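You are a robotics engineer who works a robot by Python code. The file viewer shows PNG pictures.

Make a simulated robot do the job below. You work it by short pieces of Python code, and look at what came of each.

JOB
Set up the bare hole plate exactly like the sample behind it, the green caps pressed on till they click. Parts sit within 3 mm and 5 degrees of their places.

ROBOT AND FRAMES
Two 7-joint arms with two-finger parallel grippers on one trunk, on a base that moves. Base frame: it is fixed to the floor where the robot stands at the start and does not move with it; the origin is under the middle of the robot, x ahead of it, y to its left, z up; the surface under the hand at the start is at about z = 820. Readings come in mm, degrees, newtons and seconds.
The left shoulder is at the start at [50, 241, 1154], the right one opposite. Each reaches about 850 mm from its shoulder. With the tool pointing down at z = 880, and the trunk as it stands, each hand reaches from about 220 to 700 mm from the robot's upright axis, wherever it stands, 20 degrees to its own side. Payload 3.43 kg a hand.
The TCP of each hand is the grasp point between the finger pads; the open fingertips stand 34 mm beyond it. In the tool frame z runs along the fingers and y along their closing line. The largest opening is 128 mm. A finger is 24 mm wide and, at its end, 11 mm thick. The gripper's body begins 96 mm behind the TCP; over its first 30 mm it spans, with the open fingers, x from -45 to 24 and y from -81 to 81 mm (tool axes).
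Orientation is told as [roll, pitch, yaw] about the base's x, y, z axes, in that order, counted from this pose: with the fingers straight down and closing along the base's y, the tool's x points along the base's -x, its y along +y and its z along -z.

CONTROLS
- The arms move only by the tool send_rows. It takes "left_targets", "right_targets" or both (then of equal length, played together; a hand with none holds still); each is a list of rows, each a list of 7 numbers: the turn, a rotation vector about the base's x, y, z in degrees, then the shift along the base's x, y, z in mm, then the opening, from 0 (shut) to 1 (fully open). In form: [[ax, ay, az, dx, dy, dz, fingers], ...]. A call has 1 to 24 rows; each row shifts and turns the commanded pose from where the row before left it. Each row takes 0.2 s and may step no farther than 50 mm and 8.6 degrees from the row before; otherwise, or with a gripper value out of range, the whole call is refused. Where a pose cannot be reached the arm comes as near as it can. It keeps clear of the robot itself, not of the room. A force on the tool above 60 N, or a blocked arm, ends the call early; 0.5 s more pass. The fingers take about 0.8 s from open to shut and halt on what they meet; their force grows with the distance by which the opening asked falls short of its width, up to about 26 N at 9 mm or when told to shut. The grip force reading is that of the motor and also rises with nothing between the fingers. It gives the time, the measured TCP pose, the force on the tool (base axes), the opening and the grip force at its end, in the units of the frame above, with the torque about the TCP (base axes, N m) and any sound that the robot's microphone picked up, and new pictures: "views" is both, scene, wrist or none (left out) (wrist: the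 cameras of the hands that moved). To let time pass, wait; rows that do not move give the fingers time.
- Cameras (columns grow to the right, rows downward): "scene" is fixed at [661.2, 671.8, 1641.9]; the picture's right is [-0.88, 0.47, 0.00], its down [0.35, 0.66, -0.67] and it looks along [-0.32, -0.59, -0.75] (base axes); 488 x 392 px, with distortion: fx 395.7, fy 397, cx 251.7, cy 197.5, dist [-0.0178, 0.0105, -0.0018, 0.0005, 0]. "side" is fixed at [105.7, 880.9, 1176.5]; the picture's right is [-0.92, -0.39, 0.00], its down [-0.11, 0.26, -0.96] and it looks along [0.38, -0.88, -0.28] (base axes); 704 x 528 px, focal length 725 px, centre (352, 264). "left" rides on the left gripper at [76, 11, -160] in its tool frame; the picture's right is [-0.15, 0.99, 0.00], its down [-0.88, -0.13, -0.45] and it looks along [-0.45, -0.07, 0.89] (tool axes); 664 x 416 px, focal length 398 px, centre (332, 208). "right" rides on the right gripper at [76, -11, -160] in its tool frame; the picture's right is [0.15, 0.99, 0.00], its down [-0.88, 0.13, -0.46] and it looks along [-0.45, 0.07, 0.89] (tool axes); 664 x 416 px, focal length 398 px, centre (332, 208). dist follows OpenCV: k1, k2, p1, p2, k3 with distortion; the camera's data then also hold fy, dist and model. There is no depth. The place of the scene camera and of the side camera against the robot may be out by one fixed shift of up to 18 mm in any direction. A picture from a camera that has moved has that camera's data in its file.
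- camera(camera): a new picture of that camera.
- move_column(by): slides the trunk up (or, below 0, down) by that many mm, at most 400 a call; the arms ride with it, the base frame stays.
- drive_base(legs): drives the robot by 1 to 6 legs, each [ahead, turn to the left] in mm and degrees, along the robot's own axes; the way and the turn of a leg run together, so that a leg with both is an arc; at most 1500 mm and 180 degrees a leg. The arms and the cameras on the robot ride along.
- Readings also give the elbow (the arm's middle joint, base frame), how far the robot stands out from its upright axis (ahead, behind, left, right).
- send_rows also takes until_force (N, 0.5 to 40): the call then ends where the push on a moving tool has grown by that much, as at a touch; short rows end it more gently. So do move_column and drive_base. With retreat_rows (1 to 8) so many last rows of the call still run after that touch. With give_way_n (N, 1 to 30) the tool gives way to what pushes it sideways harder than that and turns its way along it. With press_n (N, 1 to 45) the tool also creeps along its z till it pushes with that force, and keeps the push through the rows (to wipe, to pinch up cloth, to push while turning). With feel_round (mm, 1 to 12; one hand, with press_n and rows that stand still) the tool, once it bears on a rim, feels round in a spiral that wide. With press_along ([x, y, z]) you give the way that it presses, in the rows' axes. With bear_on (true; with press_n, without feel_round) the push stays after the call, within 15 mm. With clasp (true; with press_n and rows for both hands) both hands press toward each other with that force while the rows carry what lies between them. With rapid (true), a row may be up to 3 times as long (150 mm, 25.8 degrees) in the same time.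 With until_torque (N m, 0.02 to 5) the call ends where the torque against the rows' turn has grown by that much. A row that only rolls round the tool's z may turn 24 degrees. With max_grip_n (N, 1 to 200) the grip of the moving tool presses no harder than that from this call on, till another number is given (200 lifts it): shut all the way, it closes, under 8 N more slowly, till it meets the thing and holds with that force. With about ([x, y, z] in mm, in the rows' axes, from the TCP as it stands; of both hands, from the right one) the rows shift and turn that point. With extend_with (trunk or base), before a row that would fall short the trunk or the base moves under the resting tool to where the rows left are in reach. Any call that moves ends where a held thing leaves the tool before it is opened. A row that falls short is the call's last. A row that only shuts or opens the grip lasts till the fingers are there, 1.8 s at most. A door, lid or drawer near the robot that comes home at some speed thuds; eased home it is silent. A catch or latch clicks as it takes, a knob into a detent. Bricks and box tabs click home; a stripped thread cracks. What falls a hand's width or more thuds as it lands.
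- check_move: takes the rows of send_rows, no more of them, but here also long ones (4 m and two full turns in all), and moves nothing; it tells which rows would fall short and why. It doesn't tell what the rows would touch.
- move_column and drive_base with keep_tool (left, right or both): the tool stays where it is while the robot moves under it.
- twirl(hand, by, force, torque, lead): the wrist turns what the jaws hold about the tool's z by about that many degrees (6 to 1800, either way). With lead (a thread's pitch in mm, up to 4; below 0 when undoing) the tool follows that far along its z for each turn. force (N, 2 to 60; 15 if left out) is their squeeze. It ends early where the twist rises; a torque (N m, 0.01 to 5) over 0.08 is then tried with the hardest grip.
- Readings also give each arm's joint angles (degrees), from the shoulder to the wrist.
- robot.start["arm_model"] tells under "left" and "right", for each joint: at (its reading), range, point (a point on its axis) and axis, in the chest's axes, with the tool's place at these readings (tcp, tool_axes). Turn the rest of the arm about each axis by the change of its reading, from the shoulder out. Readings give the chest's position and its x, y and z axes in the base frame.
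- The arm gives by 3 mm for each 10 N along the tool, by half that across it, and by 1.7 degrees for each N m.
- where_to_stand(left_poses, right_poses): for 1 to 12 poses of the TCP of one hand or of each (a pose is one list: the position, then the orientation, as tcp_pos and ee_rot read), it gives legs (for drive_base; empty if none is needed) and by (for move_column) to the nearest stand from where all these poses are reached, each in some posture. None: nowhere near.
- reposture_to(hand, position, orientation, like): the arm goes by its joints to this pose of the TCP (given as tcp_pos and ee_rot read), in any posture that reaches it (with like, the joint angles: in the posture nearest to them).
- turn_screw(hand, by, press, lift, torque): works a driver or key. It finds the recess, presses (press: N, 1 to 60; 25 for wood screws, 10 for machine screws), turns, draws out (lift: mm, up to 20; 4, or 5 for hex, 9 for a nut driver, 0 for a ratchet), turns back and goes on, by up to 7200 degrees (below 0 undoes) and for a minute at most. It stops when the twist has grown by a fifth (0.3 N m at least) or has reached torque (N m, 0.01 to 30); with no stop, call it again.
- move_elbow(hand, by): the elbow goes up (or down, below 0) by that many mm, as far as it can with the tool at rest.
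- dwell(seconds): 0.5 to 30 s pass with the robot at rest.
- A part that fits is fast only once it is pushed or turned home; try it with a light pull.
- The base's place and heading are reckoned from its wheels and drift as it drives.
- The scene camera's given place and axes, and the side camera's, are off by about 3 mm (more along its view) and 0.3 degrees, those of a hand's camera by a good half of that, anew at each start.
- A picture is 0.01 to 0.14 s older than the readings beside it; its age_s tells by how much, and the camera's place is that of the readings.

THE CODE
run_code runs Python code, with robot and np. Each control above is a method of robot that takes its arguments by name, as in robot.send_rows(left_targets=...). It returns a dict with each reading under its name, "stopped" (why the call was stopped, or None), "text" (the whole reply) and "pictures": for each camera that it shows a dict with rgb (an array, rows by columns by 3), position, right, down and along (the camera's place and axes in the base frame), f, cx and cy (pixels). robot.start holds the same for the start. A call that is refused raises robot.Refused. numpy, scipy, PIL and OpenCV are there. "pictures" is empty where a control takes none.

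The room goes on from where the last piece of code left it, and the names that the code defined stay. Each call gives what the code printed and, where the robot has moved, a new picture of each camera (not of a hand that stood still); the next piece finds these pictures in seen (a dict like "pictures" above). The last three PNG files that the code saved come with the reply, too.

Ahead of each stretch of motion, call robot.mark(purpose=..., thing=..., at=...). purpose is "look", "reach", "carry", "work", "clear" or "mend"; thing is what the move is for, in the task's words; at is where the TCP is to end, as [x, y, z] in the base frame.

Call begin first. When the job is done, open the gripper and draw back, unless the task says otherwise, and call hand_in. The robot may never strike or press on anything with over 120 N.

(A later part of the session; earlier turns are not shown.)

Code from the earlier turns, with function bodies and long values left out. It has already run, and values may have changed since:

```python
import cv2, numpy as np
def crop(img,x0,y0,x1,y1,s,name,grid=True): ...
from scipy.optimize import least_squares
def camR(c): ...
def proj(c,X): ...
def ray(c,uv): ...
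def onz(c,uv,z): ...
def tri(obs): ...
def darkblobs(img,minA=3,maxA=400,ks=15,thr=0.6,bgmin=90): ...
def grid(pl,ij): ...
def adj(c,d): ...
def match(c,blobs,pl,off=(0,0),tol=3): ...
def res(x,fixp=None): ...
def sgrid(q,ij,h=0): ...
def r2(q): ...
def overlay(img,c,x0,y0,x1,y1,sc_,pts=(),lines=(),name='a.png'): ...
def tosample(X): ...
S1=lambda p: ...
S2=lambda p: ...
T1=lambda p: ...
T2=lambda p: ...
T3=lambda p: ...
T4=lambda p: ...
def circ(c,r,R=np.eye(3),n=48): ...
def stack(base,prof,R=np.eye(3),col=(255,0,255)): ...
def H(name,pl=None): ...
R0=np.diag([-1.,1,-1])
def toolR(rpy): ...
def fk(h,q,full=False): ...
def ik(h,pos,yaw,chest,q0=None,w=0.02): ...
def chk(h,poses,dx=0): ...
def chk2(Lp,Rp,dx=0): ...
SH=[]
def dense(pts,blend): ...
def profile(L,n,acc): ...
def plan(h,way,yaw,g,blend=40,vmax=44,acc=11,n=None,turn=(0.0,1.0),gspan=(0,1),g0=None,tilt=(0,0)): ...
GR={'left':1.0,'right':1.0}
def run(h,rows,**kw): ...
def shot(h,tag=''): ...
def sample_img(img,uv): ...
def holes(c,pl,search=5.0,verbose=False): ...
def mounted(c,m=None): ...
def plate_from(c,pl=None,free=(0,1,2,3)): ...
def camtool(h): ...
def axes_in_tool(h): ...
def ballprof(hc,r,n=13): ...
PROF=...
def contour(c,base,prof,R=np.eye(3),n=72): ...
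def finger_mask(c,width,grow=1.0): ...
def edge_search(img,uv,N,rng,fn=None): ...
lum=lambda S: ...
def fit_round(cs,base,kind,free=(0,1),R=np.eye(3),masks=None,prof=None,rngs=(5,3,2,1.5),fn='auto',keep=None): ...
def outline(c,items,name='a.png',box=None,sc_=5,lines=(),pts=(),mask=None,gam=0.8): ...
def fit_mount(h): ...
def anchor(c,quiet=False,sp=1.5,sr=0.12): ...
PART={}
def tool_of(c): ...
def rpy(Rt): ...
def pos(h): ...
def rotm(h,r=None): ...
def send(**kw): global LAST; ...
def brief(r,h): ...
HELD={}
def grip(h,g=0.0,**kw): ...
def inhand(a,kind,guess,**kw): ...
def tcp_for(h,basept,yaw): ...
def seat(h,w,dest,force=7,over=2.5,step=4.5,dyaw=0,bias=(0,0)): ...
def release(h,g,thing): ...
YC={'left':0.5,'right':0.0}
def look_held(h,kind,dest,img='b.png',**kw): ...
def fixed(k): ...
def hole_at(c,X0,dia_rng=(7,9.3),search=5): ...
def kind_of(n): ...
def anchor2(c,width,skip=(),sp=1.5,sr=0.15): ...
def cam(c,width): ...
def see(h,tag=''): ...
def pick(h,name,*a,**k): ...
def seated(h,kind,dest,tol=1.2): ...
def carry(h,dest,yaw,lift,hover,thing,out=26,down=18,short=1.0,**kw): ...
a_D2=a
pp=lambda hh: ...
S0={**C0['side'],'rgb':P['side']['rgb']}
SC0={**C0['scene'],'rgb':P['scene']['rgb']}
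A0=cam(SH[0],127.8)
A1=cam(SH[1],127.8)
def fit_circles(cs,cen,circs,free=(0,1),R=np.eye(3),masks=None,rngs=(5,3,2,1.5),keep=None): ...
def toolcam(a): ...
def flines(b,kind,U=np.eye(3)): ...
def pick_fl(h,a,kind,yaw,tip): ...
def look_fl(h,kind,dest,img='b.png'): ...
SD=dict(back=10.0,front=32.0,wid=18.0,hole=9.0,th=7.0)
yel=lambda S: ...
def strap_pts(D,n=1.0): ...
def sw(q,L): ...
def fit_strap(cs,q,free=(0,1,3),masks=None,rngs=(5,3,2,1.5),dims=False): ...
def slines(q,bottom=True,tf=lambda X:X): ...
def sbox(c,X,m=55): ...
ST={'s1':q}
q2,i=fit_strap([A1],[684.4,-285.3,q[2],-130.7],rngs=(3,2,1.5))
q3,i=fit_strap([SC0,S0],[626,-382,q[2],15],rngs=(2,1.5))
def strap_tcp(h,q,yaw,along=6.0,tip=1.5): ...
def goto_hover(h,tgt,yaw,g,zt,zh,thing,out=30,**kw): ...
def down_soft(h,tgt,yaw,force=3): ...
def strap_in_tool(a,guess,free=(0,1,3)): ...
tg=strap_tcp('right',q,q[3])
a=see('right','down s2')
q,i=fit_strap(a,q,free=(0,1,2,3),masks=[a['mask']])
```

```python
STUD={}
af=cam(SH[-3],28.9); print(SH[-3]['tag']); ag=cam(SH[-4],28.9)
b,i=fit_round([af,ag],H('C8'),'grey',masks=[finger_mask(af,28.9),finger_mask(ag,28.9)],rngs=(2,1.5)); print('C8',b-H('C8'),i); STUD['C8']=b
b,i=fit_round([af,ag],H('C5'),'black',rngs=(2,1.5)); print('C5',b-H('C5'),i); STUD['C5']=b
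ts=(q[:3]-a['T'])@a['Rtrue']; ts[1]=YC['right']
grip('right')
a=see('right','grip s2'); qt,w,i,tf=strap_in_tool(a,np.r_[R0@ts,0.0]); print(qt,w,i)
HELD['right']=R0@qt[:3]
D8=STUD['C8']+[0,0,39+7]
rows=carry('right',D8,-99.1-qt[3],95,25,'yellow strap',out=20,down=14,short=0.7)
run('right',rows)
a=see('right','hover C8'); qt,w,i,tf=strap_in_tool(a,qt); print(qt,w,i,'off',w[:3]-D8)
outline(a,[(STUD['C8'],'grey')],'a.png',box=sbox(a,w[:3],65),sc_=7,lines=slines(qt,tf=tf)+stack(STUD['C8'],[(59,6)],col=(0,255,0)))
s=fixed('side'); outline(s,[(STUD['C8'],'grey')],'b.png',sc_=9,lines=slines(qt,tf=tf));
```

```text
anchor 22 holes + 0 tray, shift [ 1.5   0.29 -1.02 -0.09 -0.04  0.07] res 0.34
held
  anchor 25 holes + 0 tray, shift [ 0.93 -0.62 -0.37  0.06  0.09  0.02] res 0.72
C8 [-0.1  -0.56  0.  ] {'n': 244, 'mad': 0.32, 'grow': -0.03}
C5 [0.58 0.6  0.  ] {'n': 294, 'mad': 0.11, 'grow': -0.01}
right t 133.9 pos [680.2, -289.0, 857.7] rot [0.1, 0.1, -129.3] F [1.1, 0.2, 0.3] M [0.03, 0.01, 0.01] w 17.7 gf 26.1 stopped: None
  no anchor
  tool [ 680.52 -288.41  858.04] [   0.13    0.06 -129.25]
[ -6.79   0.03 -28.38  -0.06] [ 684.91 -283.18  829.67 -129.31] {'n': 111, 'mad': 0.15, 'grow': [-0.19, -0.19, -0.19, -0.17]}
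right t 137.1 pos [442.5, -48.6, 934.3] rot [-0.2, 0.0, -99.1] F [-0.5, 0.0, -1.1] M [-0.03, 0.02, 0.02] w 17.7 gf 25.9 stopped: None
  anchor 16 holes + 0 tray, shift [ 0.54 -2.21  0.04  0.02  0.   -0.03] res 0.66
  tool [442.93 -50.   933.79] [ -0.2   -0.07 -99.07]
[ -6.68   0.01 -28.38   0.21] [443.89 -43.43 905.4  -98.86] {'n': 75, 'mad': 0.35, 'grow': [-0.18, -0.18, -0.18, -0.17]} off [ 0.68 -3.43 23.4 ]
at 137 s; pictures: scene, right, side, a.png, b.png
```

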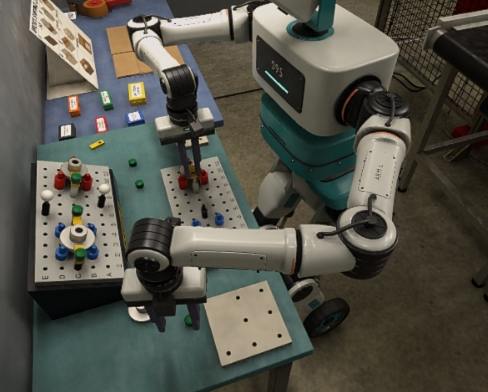

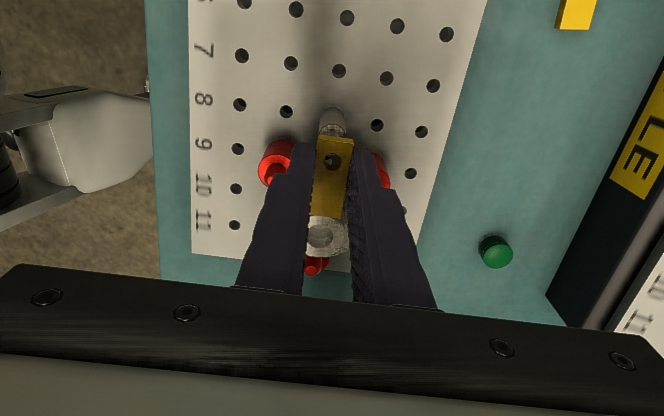

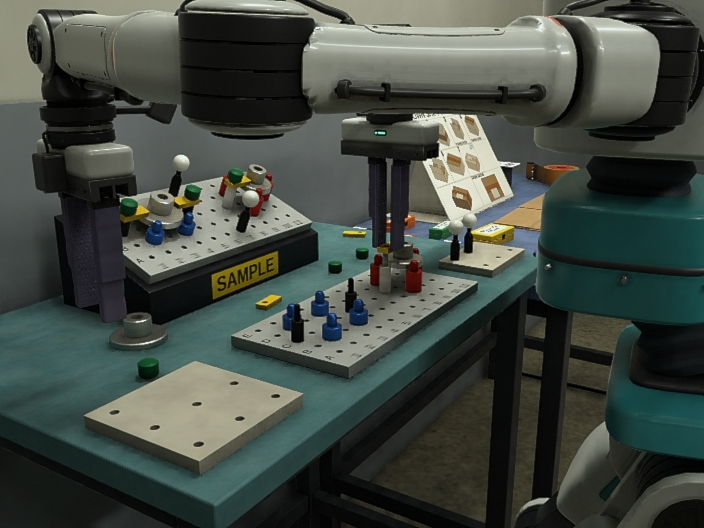

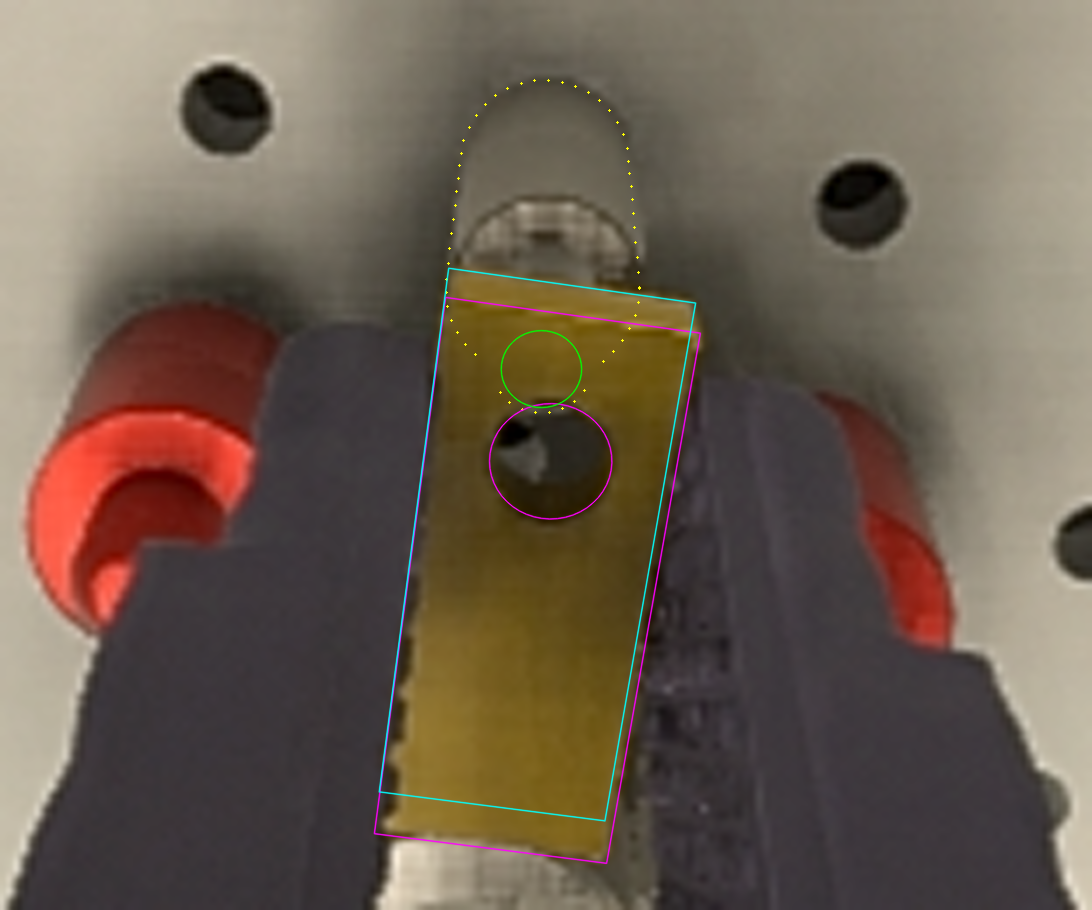

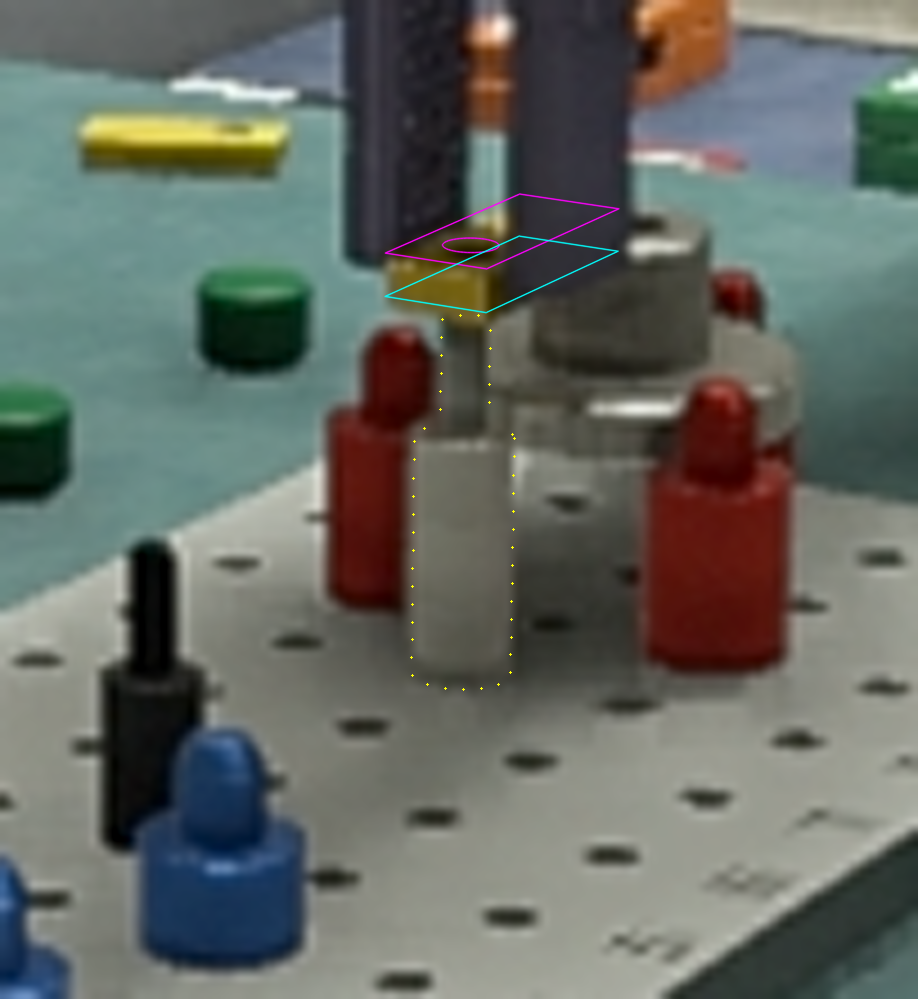

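```python
def thread(h,d,dyaw=0,force=6,first=(0.3,1.0),step=4.0):
    tot=-d[2]; g=GR[h]
    rows=[[0,0,dyaw*0.7,d[0]*0.7,d[1]*0.7,-first[0],g],[0,0,dyaw*0.3,d[0]*0.3,d[1]*0.3,-first[1],g]]
    rest=tot-sum(first); n=int(np.ceil(rest/step)); rows+=[[0,0,0,0,0,-rest/n,g]]*n
    print('  correct',np.round(d,2),round(dyaw,2)); return run(h,np.round(rows,3).tolist(),until_force=force)
def look_strap(h,post,kind,D,img=True):
    global qt
    a=see(h,'strap'); qt,w,i,tf=strap_in_tool(a,qt); print('  ',qt,w,i,'off',w[:3]-D)
    if img:
        outline(a,[(post,kind)],'a.png',box=sbox(a,w[:3],65),sc_=6,lines=slines(qt,tf=tf))
        outline(fixed('side'),[(post,kind)],'b.png',sc_=8,lines=slines(qt,tf=tf))
    return a,w
thread('right',np.array([-0.65,3.7,-24.0]),dyaw=-0.15)
a,w=look_strap('right',STUD['C8'],'grey',D8)
```

```text
correct [ -0.65   3.7  -24.  ] -0.15
right t 139.6 pos [441.2, -45.0, 913.3] rot [-0.2, 0.0, -99.1] F [0.0, 0.3, 0.4] M [-0.03, -0.01, 0.0] w 17.7 gf 26.1 stopped: stopped in row 8 (right hand): the force on the tool changed by as much as was asked; the commanded pose now lies on the row's line, as far along as the tool got
    stopped in row 8 (right hand): the force on the tool changed by as much as was asked; the commanded pose now lies on the row's line, as far along as the tool got
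  anchor 16 holes + 0 tray, shift [ 0.33 -1.09  0.12 -0.    0.03  0.01] res 0.95
  tool [442.15 -45.47 913.83] [ -0.17  -0.03 -99.05]
   [ -6.76   0.14 -28.38   0.3 ] [443.26 -38.82 885.44 -98.75] {'n': 51, 'mad': 0.1, 'grow': [-0.3, -0.3, -0.3, -0.41]} off [0.05 1.18 3.44]
at 140 s; pictures: scene, right, side, a.png, b.png
```

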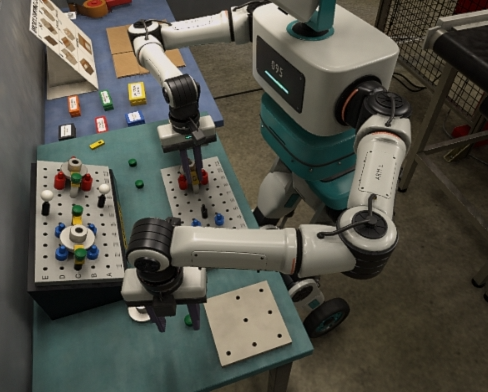

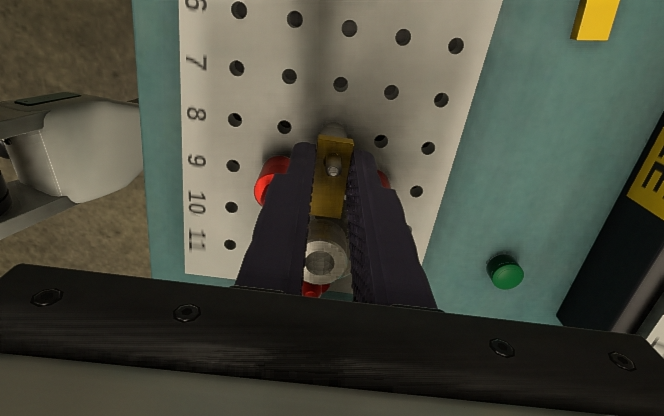

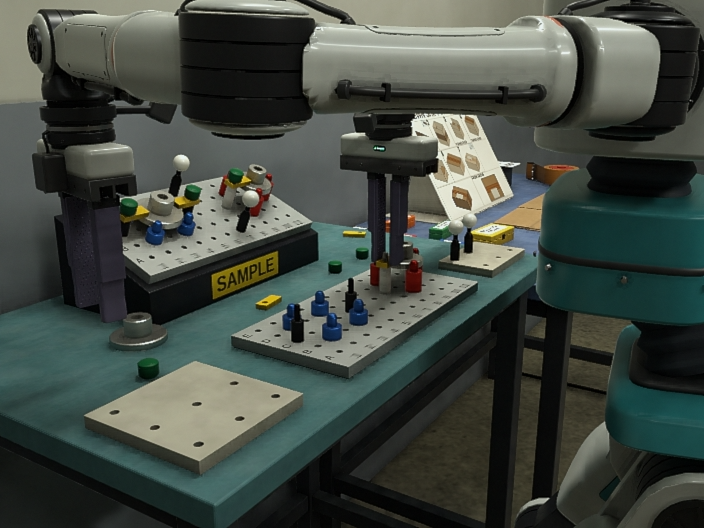

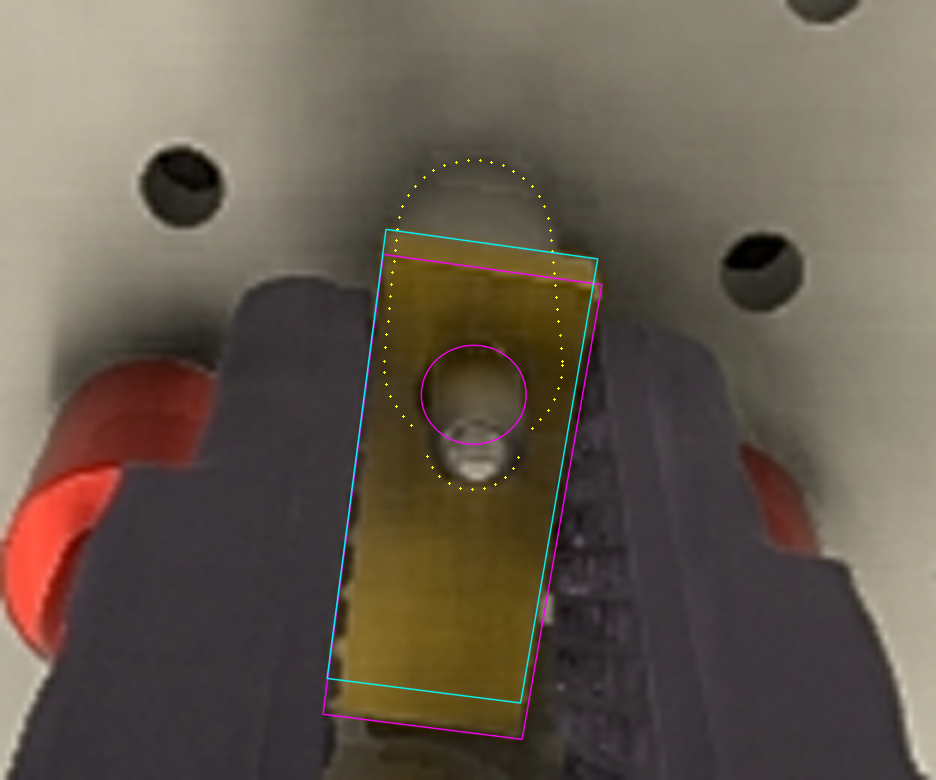

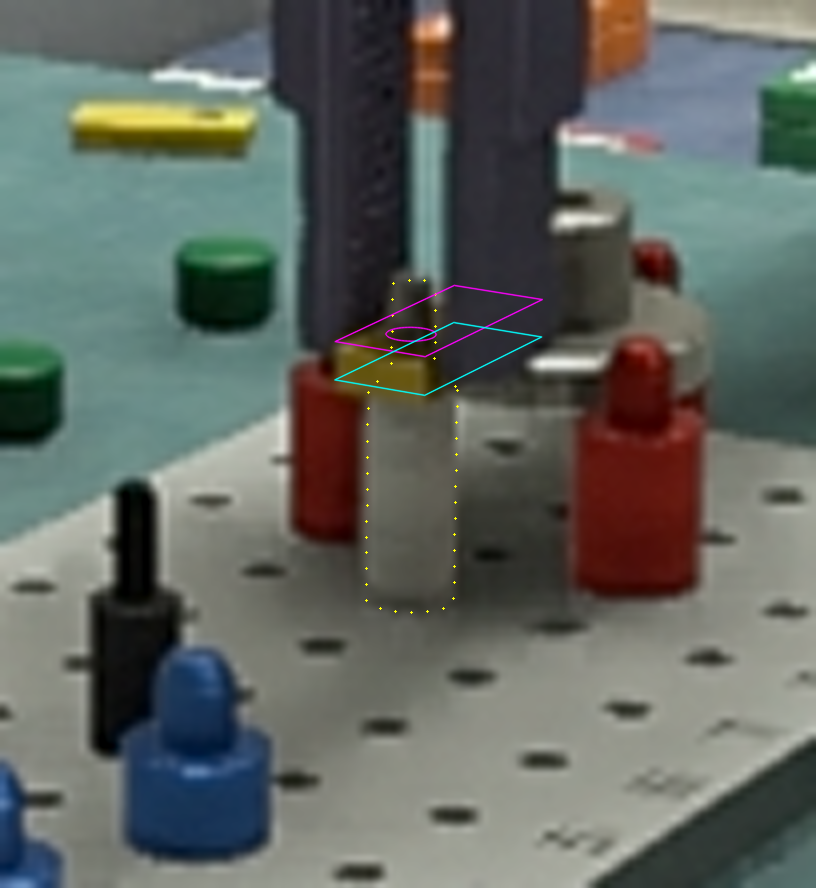

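```python
robot.mark(purpose='clear',thing='yellow strap',at=list(np.round(pos('right'),1)))
run('right',[[0,0,0,0,-0.3,-0.8,0.0],[0,0,0,0,0,0,0.235]])
for k in('cap1','cap2','cap3'): PART[k][2]=821.8
goto_hover('right',[*PART['cap2'][:2],859],-99.1,0.31,945,897,'green cap',out=22)
a=see('right','hover cap2'); b,i=fit_round(a,PART['cap2'],'cap',masks=[a['mask']]); print(b,i)
outline(a,[(b,'cap')],'a.png',sc_=8)
s=fixed('side'); sc_=fixed('scene')
q,i=fit_strap(a,[*STUD['C8'][:2],882.5,-99.1],masks=[a['mask']],free=(0,1,2,3)) if 10<proj(a,D8)[0][0]<650 and proj(a,D8)[0][1]>0 else (None,None); print(q,i)
outline(s,[(STUD['C8'],'grey')],'b.png',sc_=10,lines=slines(np.r_[STUD['C8'][:2],882.5,-99.1]));
```

```text
right t 140.4 pos [441.7, -44.6, 912.9] rot [-0.2, 0.0, -99.1] F [0.4, -0.5, 0.2] M [-0.01, 0.01, 0.01] w 30.5 gf 0.0 stopped: None
right t 142.7 pos [570.7, -148.0, 898.1] rot [0.2, -0.1, -99.1] F [0.2, 0.3, -0.2] M [0.03, 0.01, 0.02] w 39.3 gf 0.0 stopped: None
  anchor 4 holes + 0 tray, shift [-0.65 -0.66  0.91 -0.02  0.05  0.04] res 0.21
  tool [ 570.88 -148.76  897.06] [  0.32  -0.21 -98.95]
[ 571.31 -148.91  821.8 ] {'n': 106, 'mad': 0.12, 'grow': 0.54}
None None
at 143 s; pictures: scene, right, side, a.png, b.png
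```

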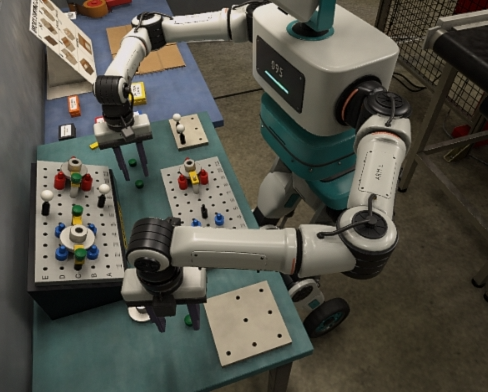

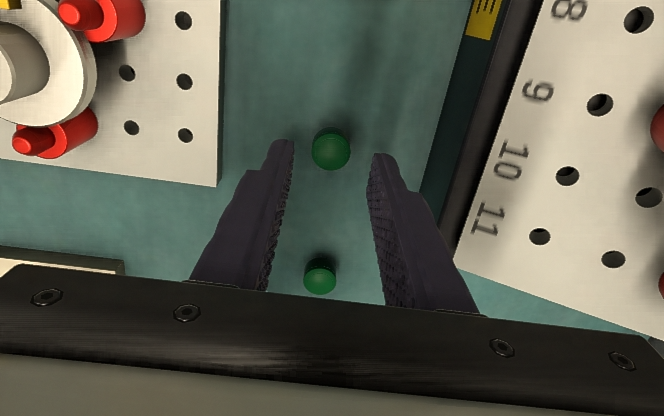

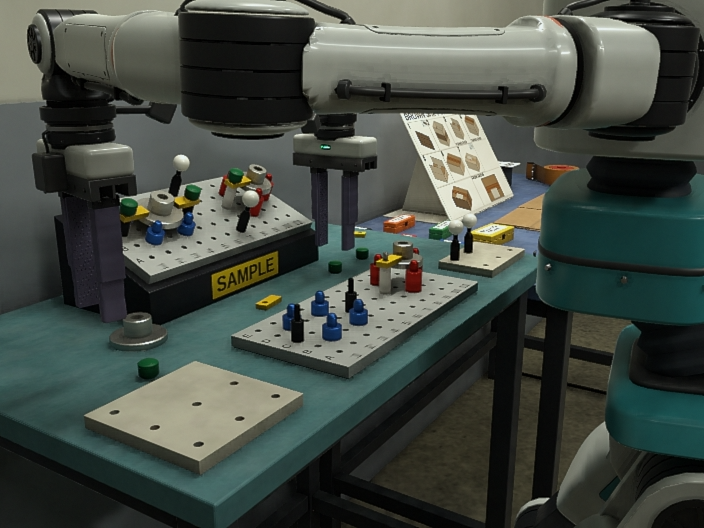

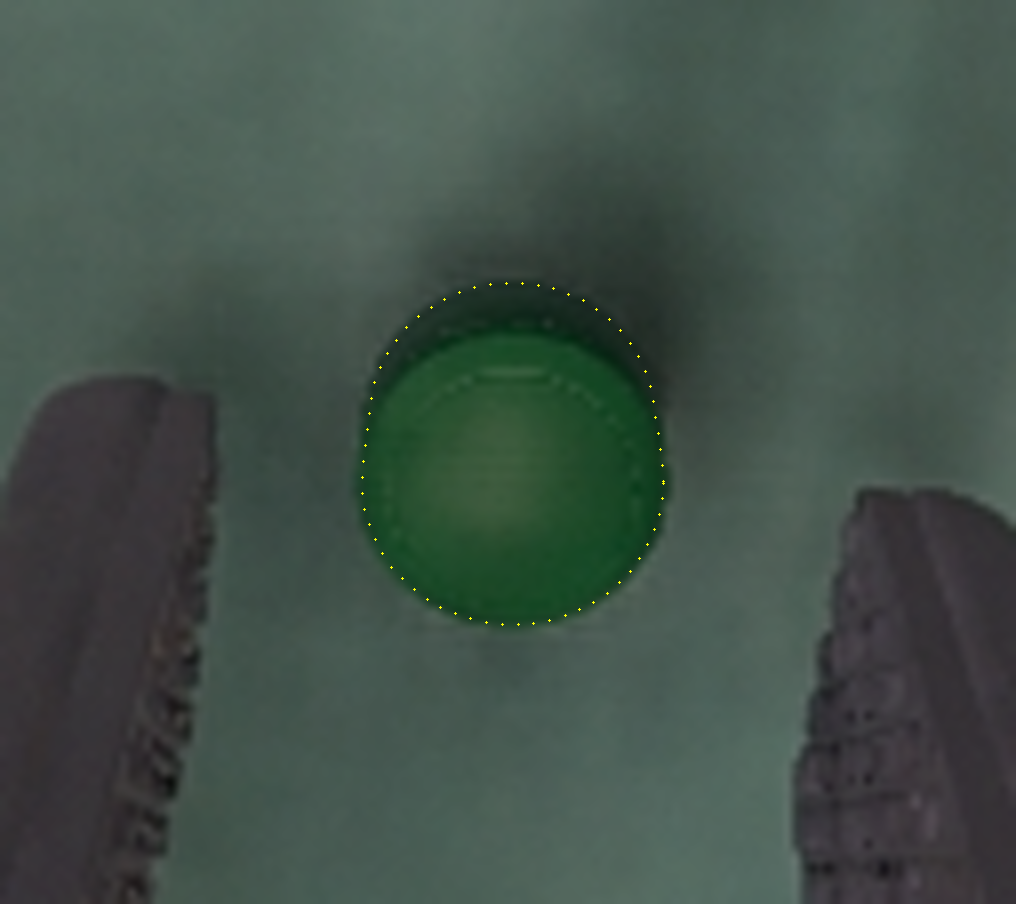

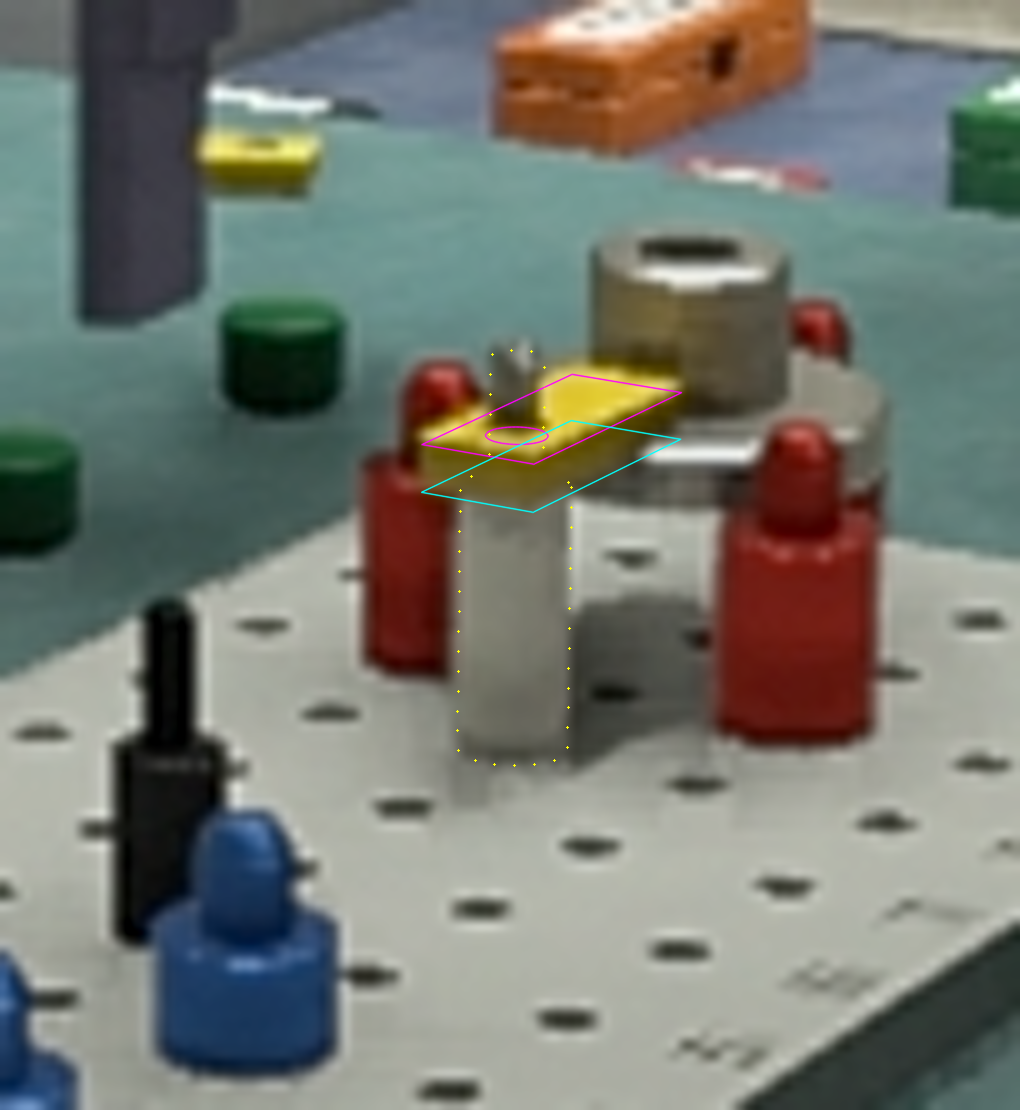

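```python
PROF['cap']=[[(0,22.4),(14,22.4),(15.6,16)]]
pick('right','cap2','cap',-99.1,3.2)
a=see('right','grip cap2'); t,w,i,U=inhand(a,'cap',HELD['right']); print(t,w,i)
DC8=np.r_[STUD['C8'][:2]+[0,0.25],883.3]
run('right',carry('right',DC8,-99.1,92,16,'green cap',out=20,down=14,short=0.5))
a,w,i=look_held('right','cap',DC8)
outline(fixed('side'),[(w,'cap'),(STUD['C8'],'grey')],'c.png',sc_=9);
```

```text
anchor 4 holes + 0 tray, shift [-0.65 -0.65  0.91 -0.02  0.05  0.04] res 0.21
  tool [ 570.88 -148.75  897.06] [  0.32  -0.21 -98.95]
  part [ 571.31 -148.91  821.8 ] {'n': 109, 'mad': 0.12, 'grow': 0.22}
right t 143.9 pos [572.1, -148.8, 859.3] rot [-0.2, 0.1, -99.6] F [-1.0, -0.1, 0.1] M [-0.01, 0.0, -0.01] w 39.3 gf 0.0 stopped: None
  anchor 4 holes + 0 tray, shift [ 0.58 -1.25  0.58 -0.03 -0.01  0.07] res 0.05
  tool [ 571.43 -148.78  858.52] [ -0.21   0.02 -99.41]
  in tool before [ 0.05  0.01 36.72] {'n': 94, 'mad': 0.1, 'grow': 0.33}
right t 144.7 pos [572.2, -148.8, 859.2] rot [-0.2, 0.1, -99.6] F [0.4, -0.4, 0.6] M [0.02, 0.02, -0.05] w 22.0 gf 26.3 stopped: None
  anchor 4 holes + 0 tray, shift [ 0.64 -1.17  0.56 -0.05 -0.01  0.07] res 0.11
  tool [ 571.51 -148.78  858.43] [ -0.2   -0.01 -99.42]
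[ 0.06  0.15 36.72] [ 571.54 -148.73  821.71] {'n': 38, 'mad': 0.08, 'grow': 0.46}
right t 147.2 pos [442.9, -38.0, 936.0] rot [0.0, 0.3, -99.2] F [1.5, 0.4, -0.5] M [0.01, -0.01, 0.01] w 22.0 gf 26.3 stopped: None
  anchor 15 holes + 0 tray, shift [ 0.4  -0.72 -0.   -0.   -0.04  0.01] res 0.97
  tool [443.63 -40.24 935.68] [ -0.02   0.23 -98.99]
  in tool [-0.71  0.01 36.72] world [443.53 -40.8  898.96] {'n': 69, 'mad': 0.12, 'grow': -1.13} off [ 0.32 -1.05 15.66]
at 147 s; pictures: scene, right, side, a.png, b.png, c.png
```

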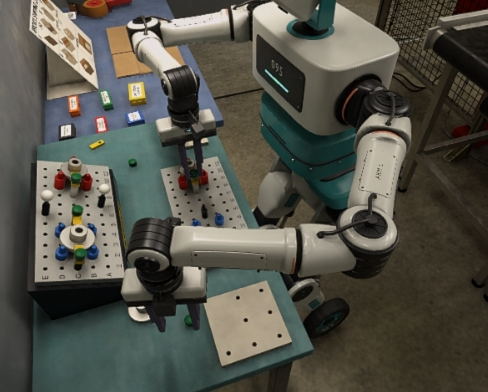

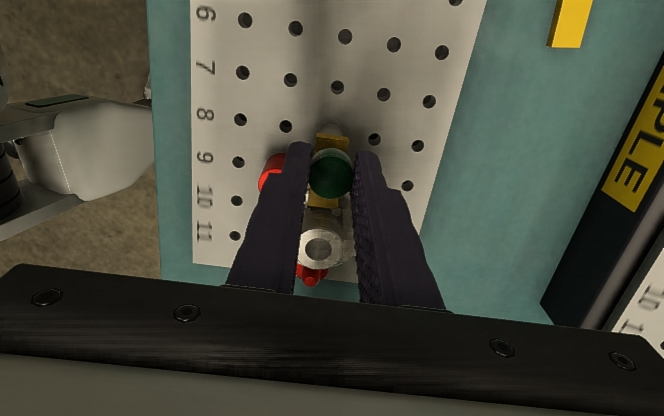

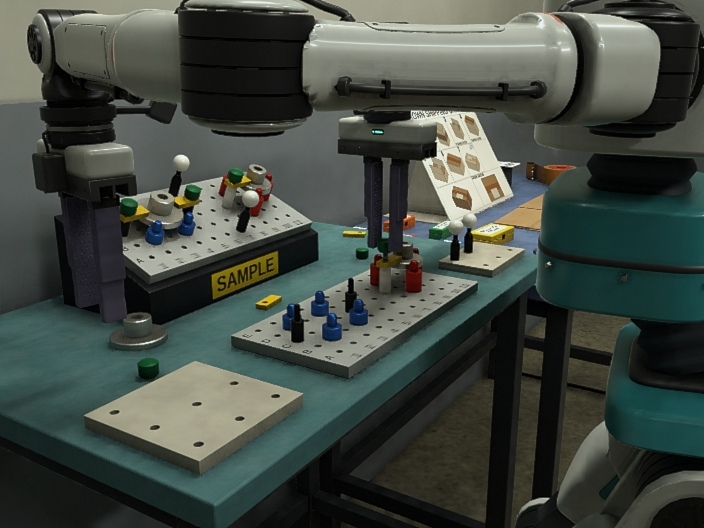

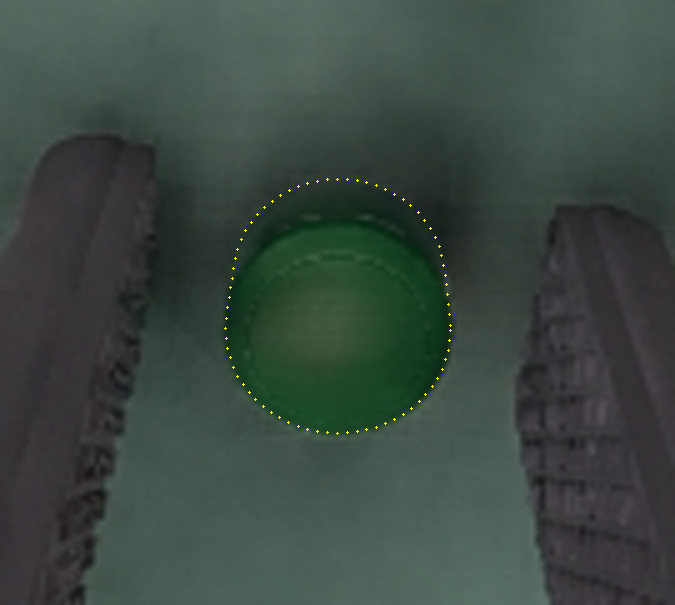

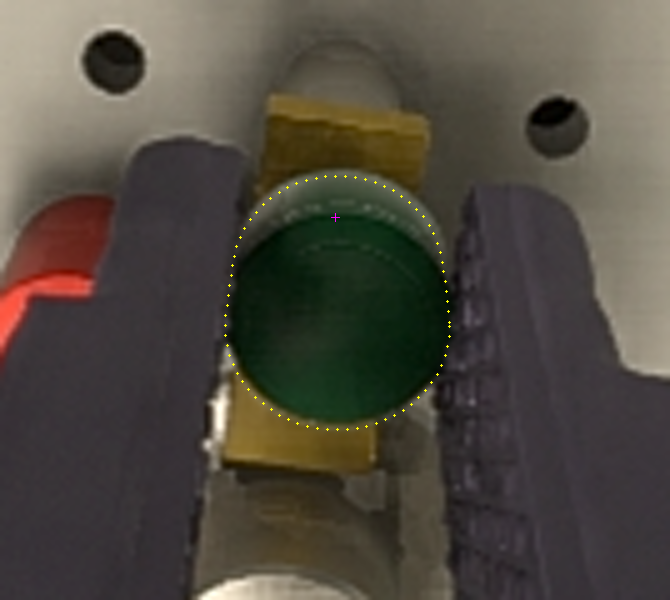

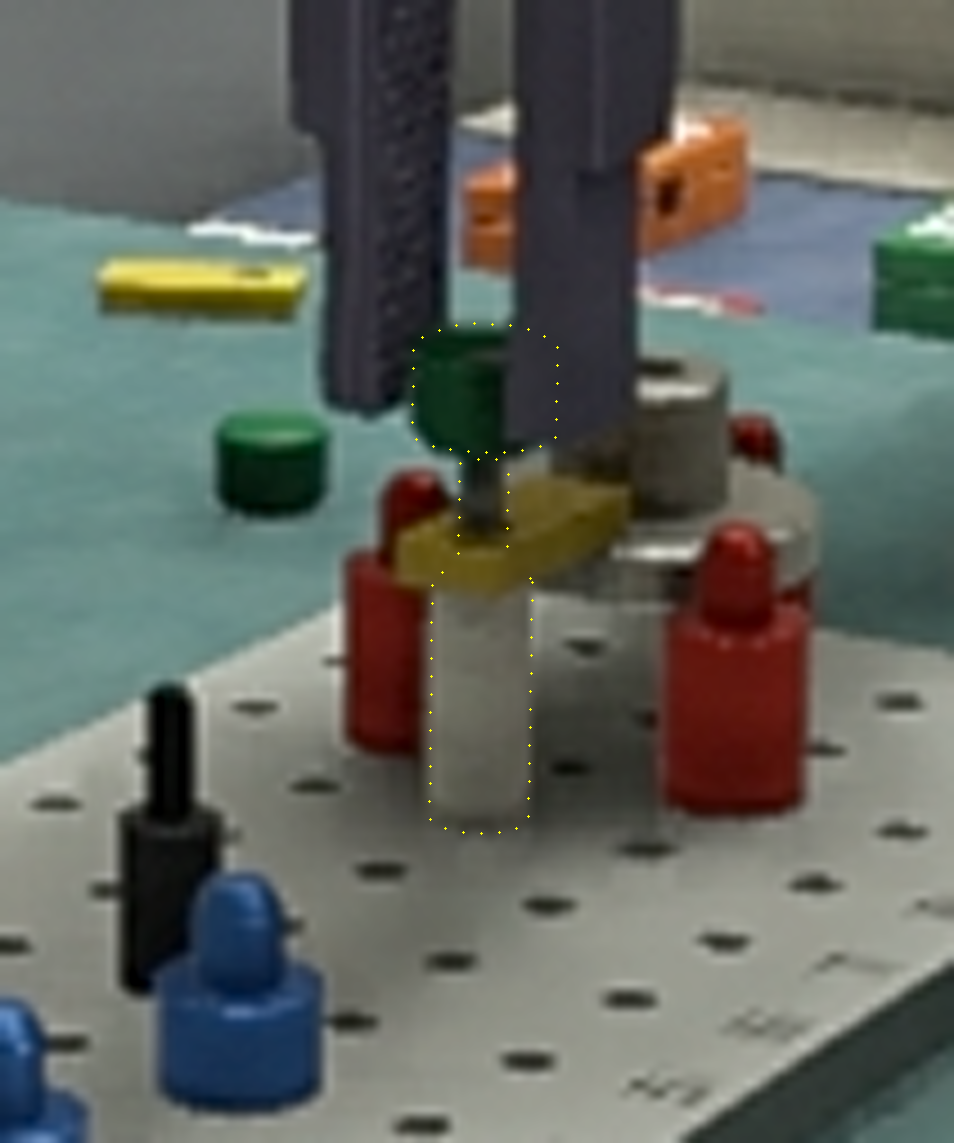

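```python
HELD['right']=np.array([0.0,0.1,36.72])
robot.mark(purpose='work',thing='green cap',at=list(np.round(tcp_for('right',DC8,-99.1),1)))
r=thread('right',np.array([-0.35,0.4,-17.0]),force=5,first=(1.0,1.5),step=3)
def capfit(a,h):
    c,T,U=toolcam(a); b,i=fit_circles(c,R0@HELD[h],[(13.8,22.4,0)],masks=[a['mask']],rngs=(2,1.5)); return R0@b,T+U@b,i,U
a=see('right','cap on'); print('cap base',a['T']+a['Rtrue']@HELD['right']-DC8, capfit(a,'right')[:3])
w=a['T']+a['Rtrue']@HELD['right']
outline(a,[(w,'cap')],'b.png',sc_=6); outline(fixed('side'),[(w,'cap'),(STUD['C8'],'grey')],'c.png',sc_=9);
```

```text
correct [ -0.35   0.4  -17.  ] 0
right t 149.2 pos [443.7, -39.2, 923.0] rot [0.0, 0.3, -99.1] F [-0.5, 0.3, 0.5] M [-0.01, 0.04, 0.0] w 22.0 gf 25.9 stopped: stopped in row 7 (right hand): the force on the tool changed by as much as was asked; the commanded pose now lies on the row's line, as far along as the tool got
    heard: snap | stopped in row 7 (right hand): the force on the tool changed by as much as was asked; the commanded pose now lies on the row's line, as far along as the tool got
  anchor 15 holes + 0 tray, shift [ 0.52 -0.71  0.03 -0.01 -0.06 -0.02] res 0.93
  tool [443.37 -40.   923.04] [ -0.02   0.21 -98.98]
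cap base [ 0.26 -0.12  3.02] (array([ 0.07,  0.09, 36.72]), array([443.47, -39.8 , 886.32]), {'n': 53, 'mad': 0.09, 'dia': [22.83]})
at 149 s; pictures: scene, right, side, b.png, c.png
```

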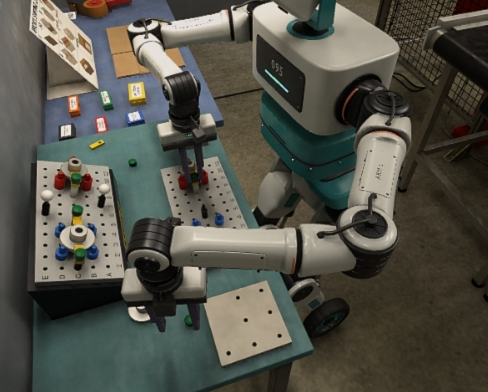

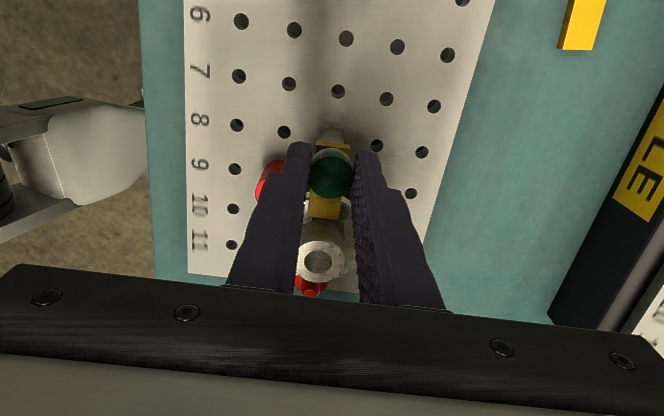

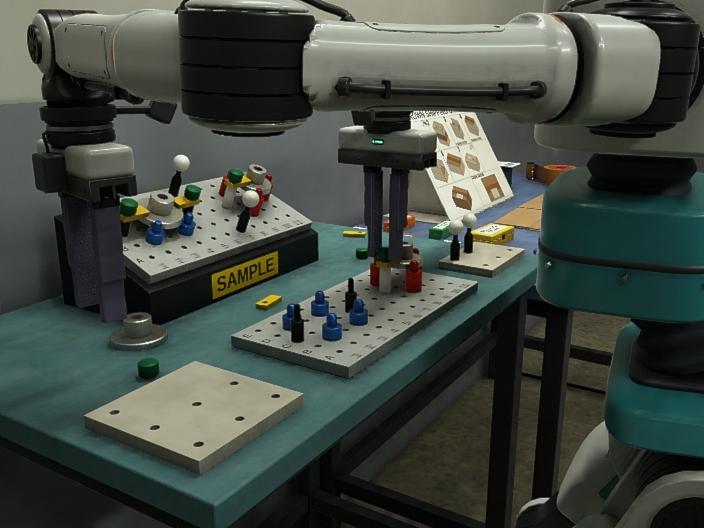

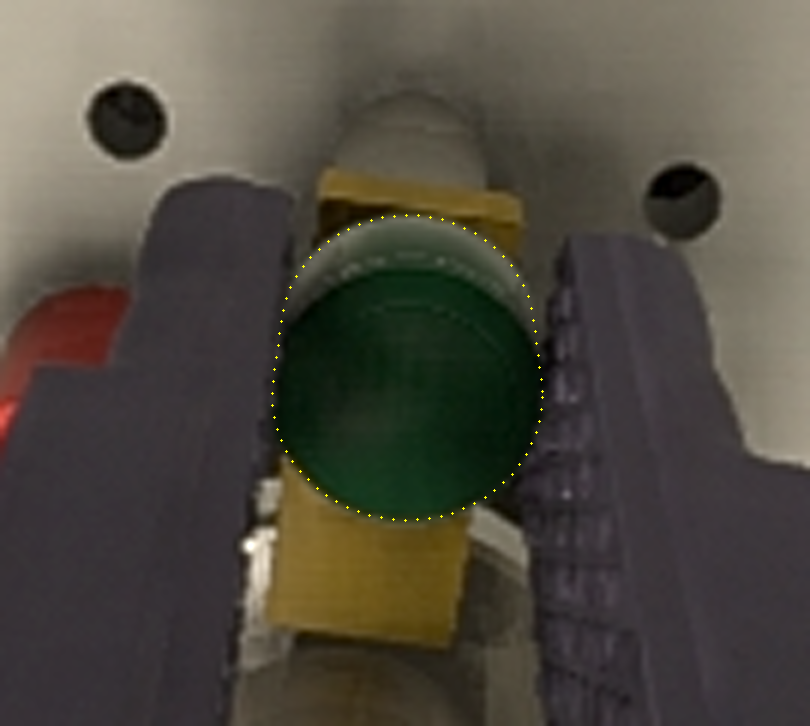

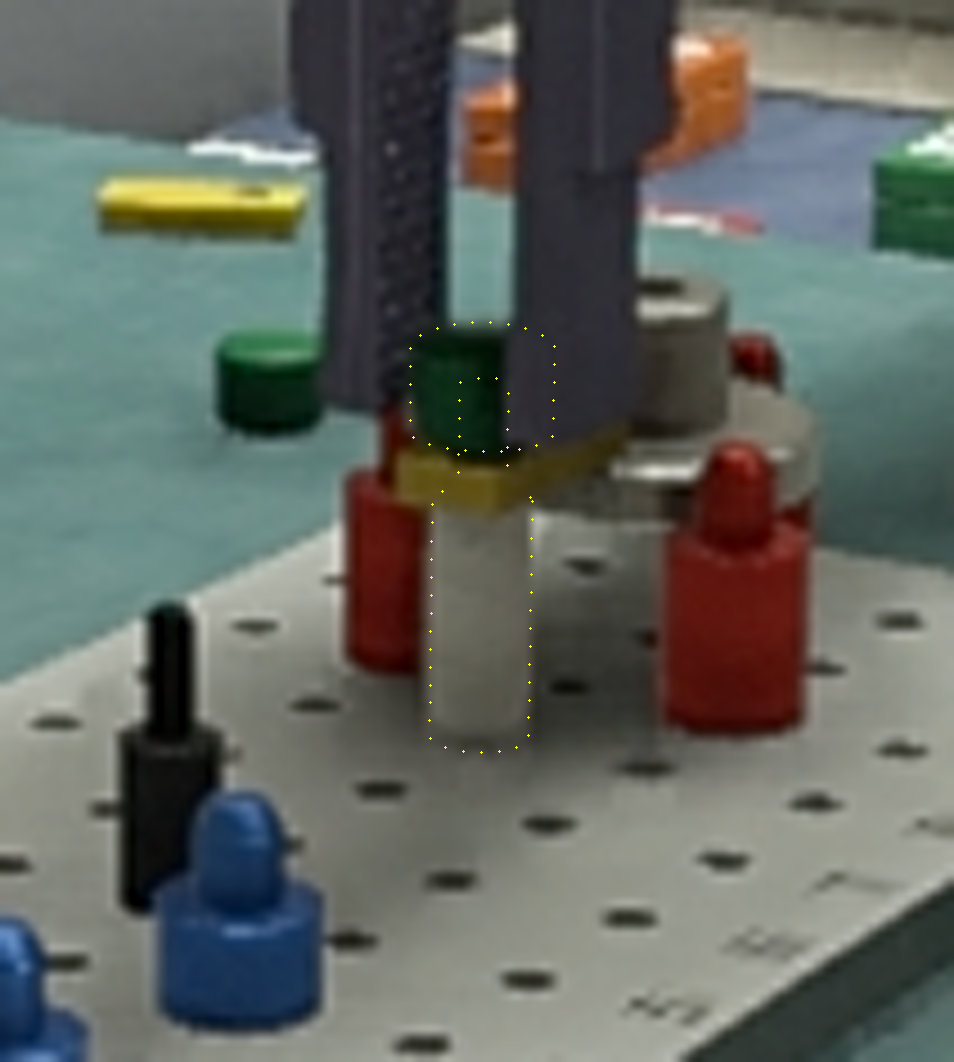

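```python
r=run('right',[[0,0,0,0,0,-1.5,0]]*3+[[0,0,0,0,0,0,0]]*2,until_force=18)
a=see('right','cap pressed'); print('cap base',a['T']+a['Rtrue']@HELD['right']-DC8, capfit(a,'right')[:3])
w=a['T']+a['Rtrue']@HELD['right']
outline(fixed('side'),[(w,'cap'),(STUD['C8'],'grey')],'c.png',sc_=9);
```

```text
right t 150.4 pos [443.8, -39.2, 923.0] rot [0.0, 0.3, -99.1] F [-0.3, 0.5, 10.0] M [-0.04, 0.09, -0.01] w 22.0 gf 25.8 stopped: None
  anchor 15 holes + 0 tray, shift [ 0.36 -0.69  0.01 -0.03 -0.09 -0.02] res 0.91
  tool [443.43 -39.9  923.04] [  0.03   0.21 -98.99]
cap base [ 0.37 -0.04  3.02] (array([ 0.08,  0.09, 36.72]), array([443.58, -39.71, 886.32]), {'n': 53, 'mad': 0.09, 'dia': [22.86]})
at 150 s; pictures: scene, side, c.png
```

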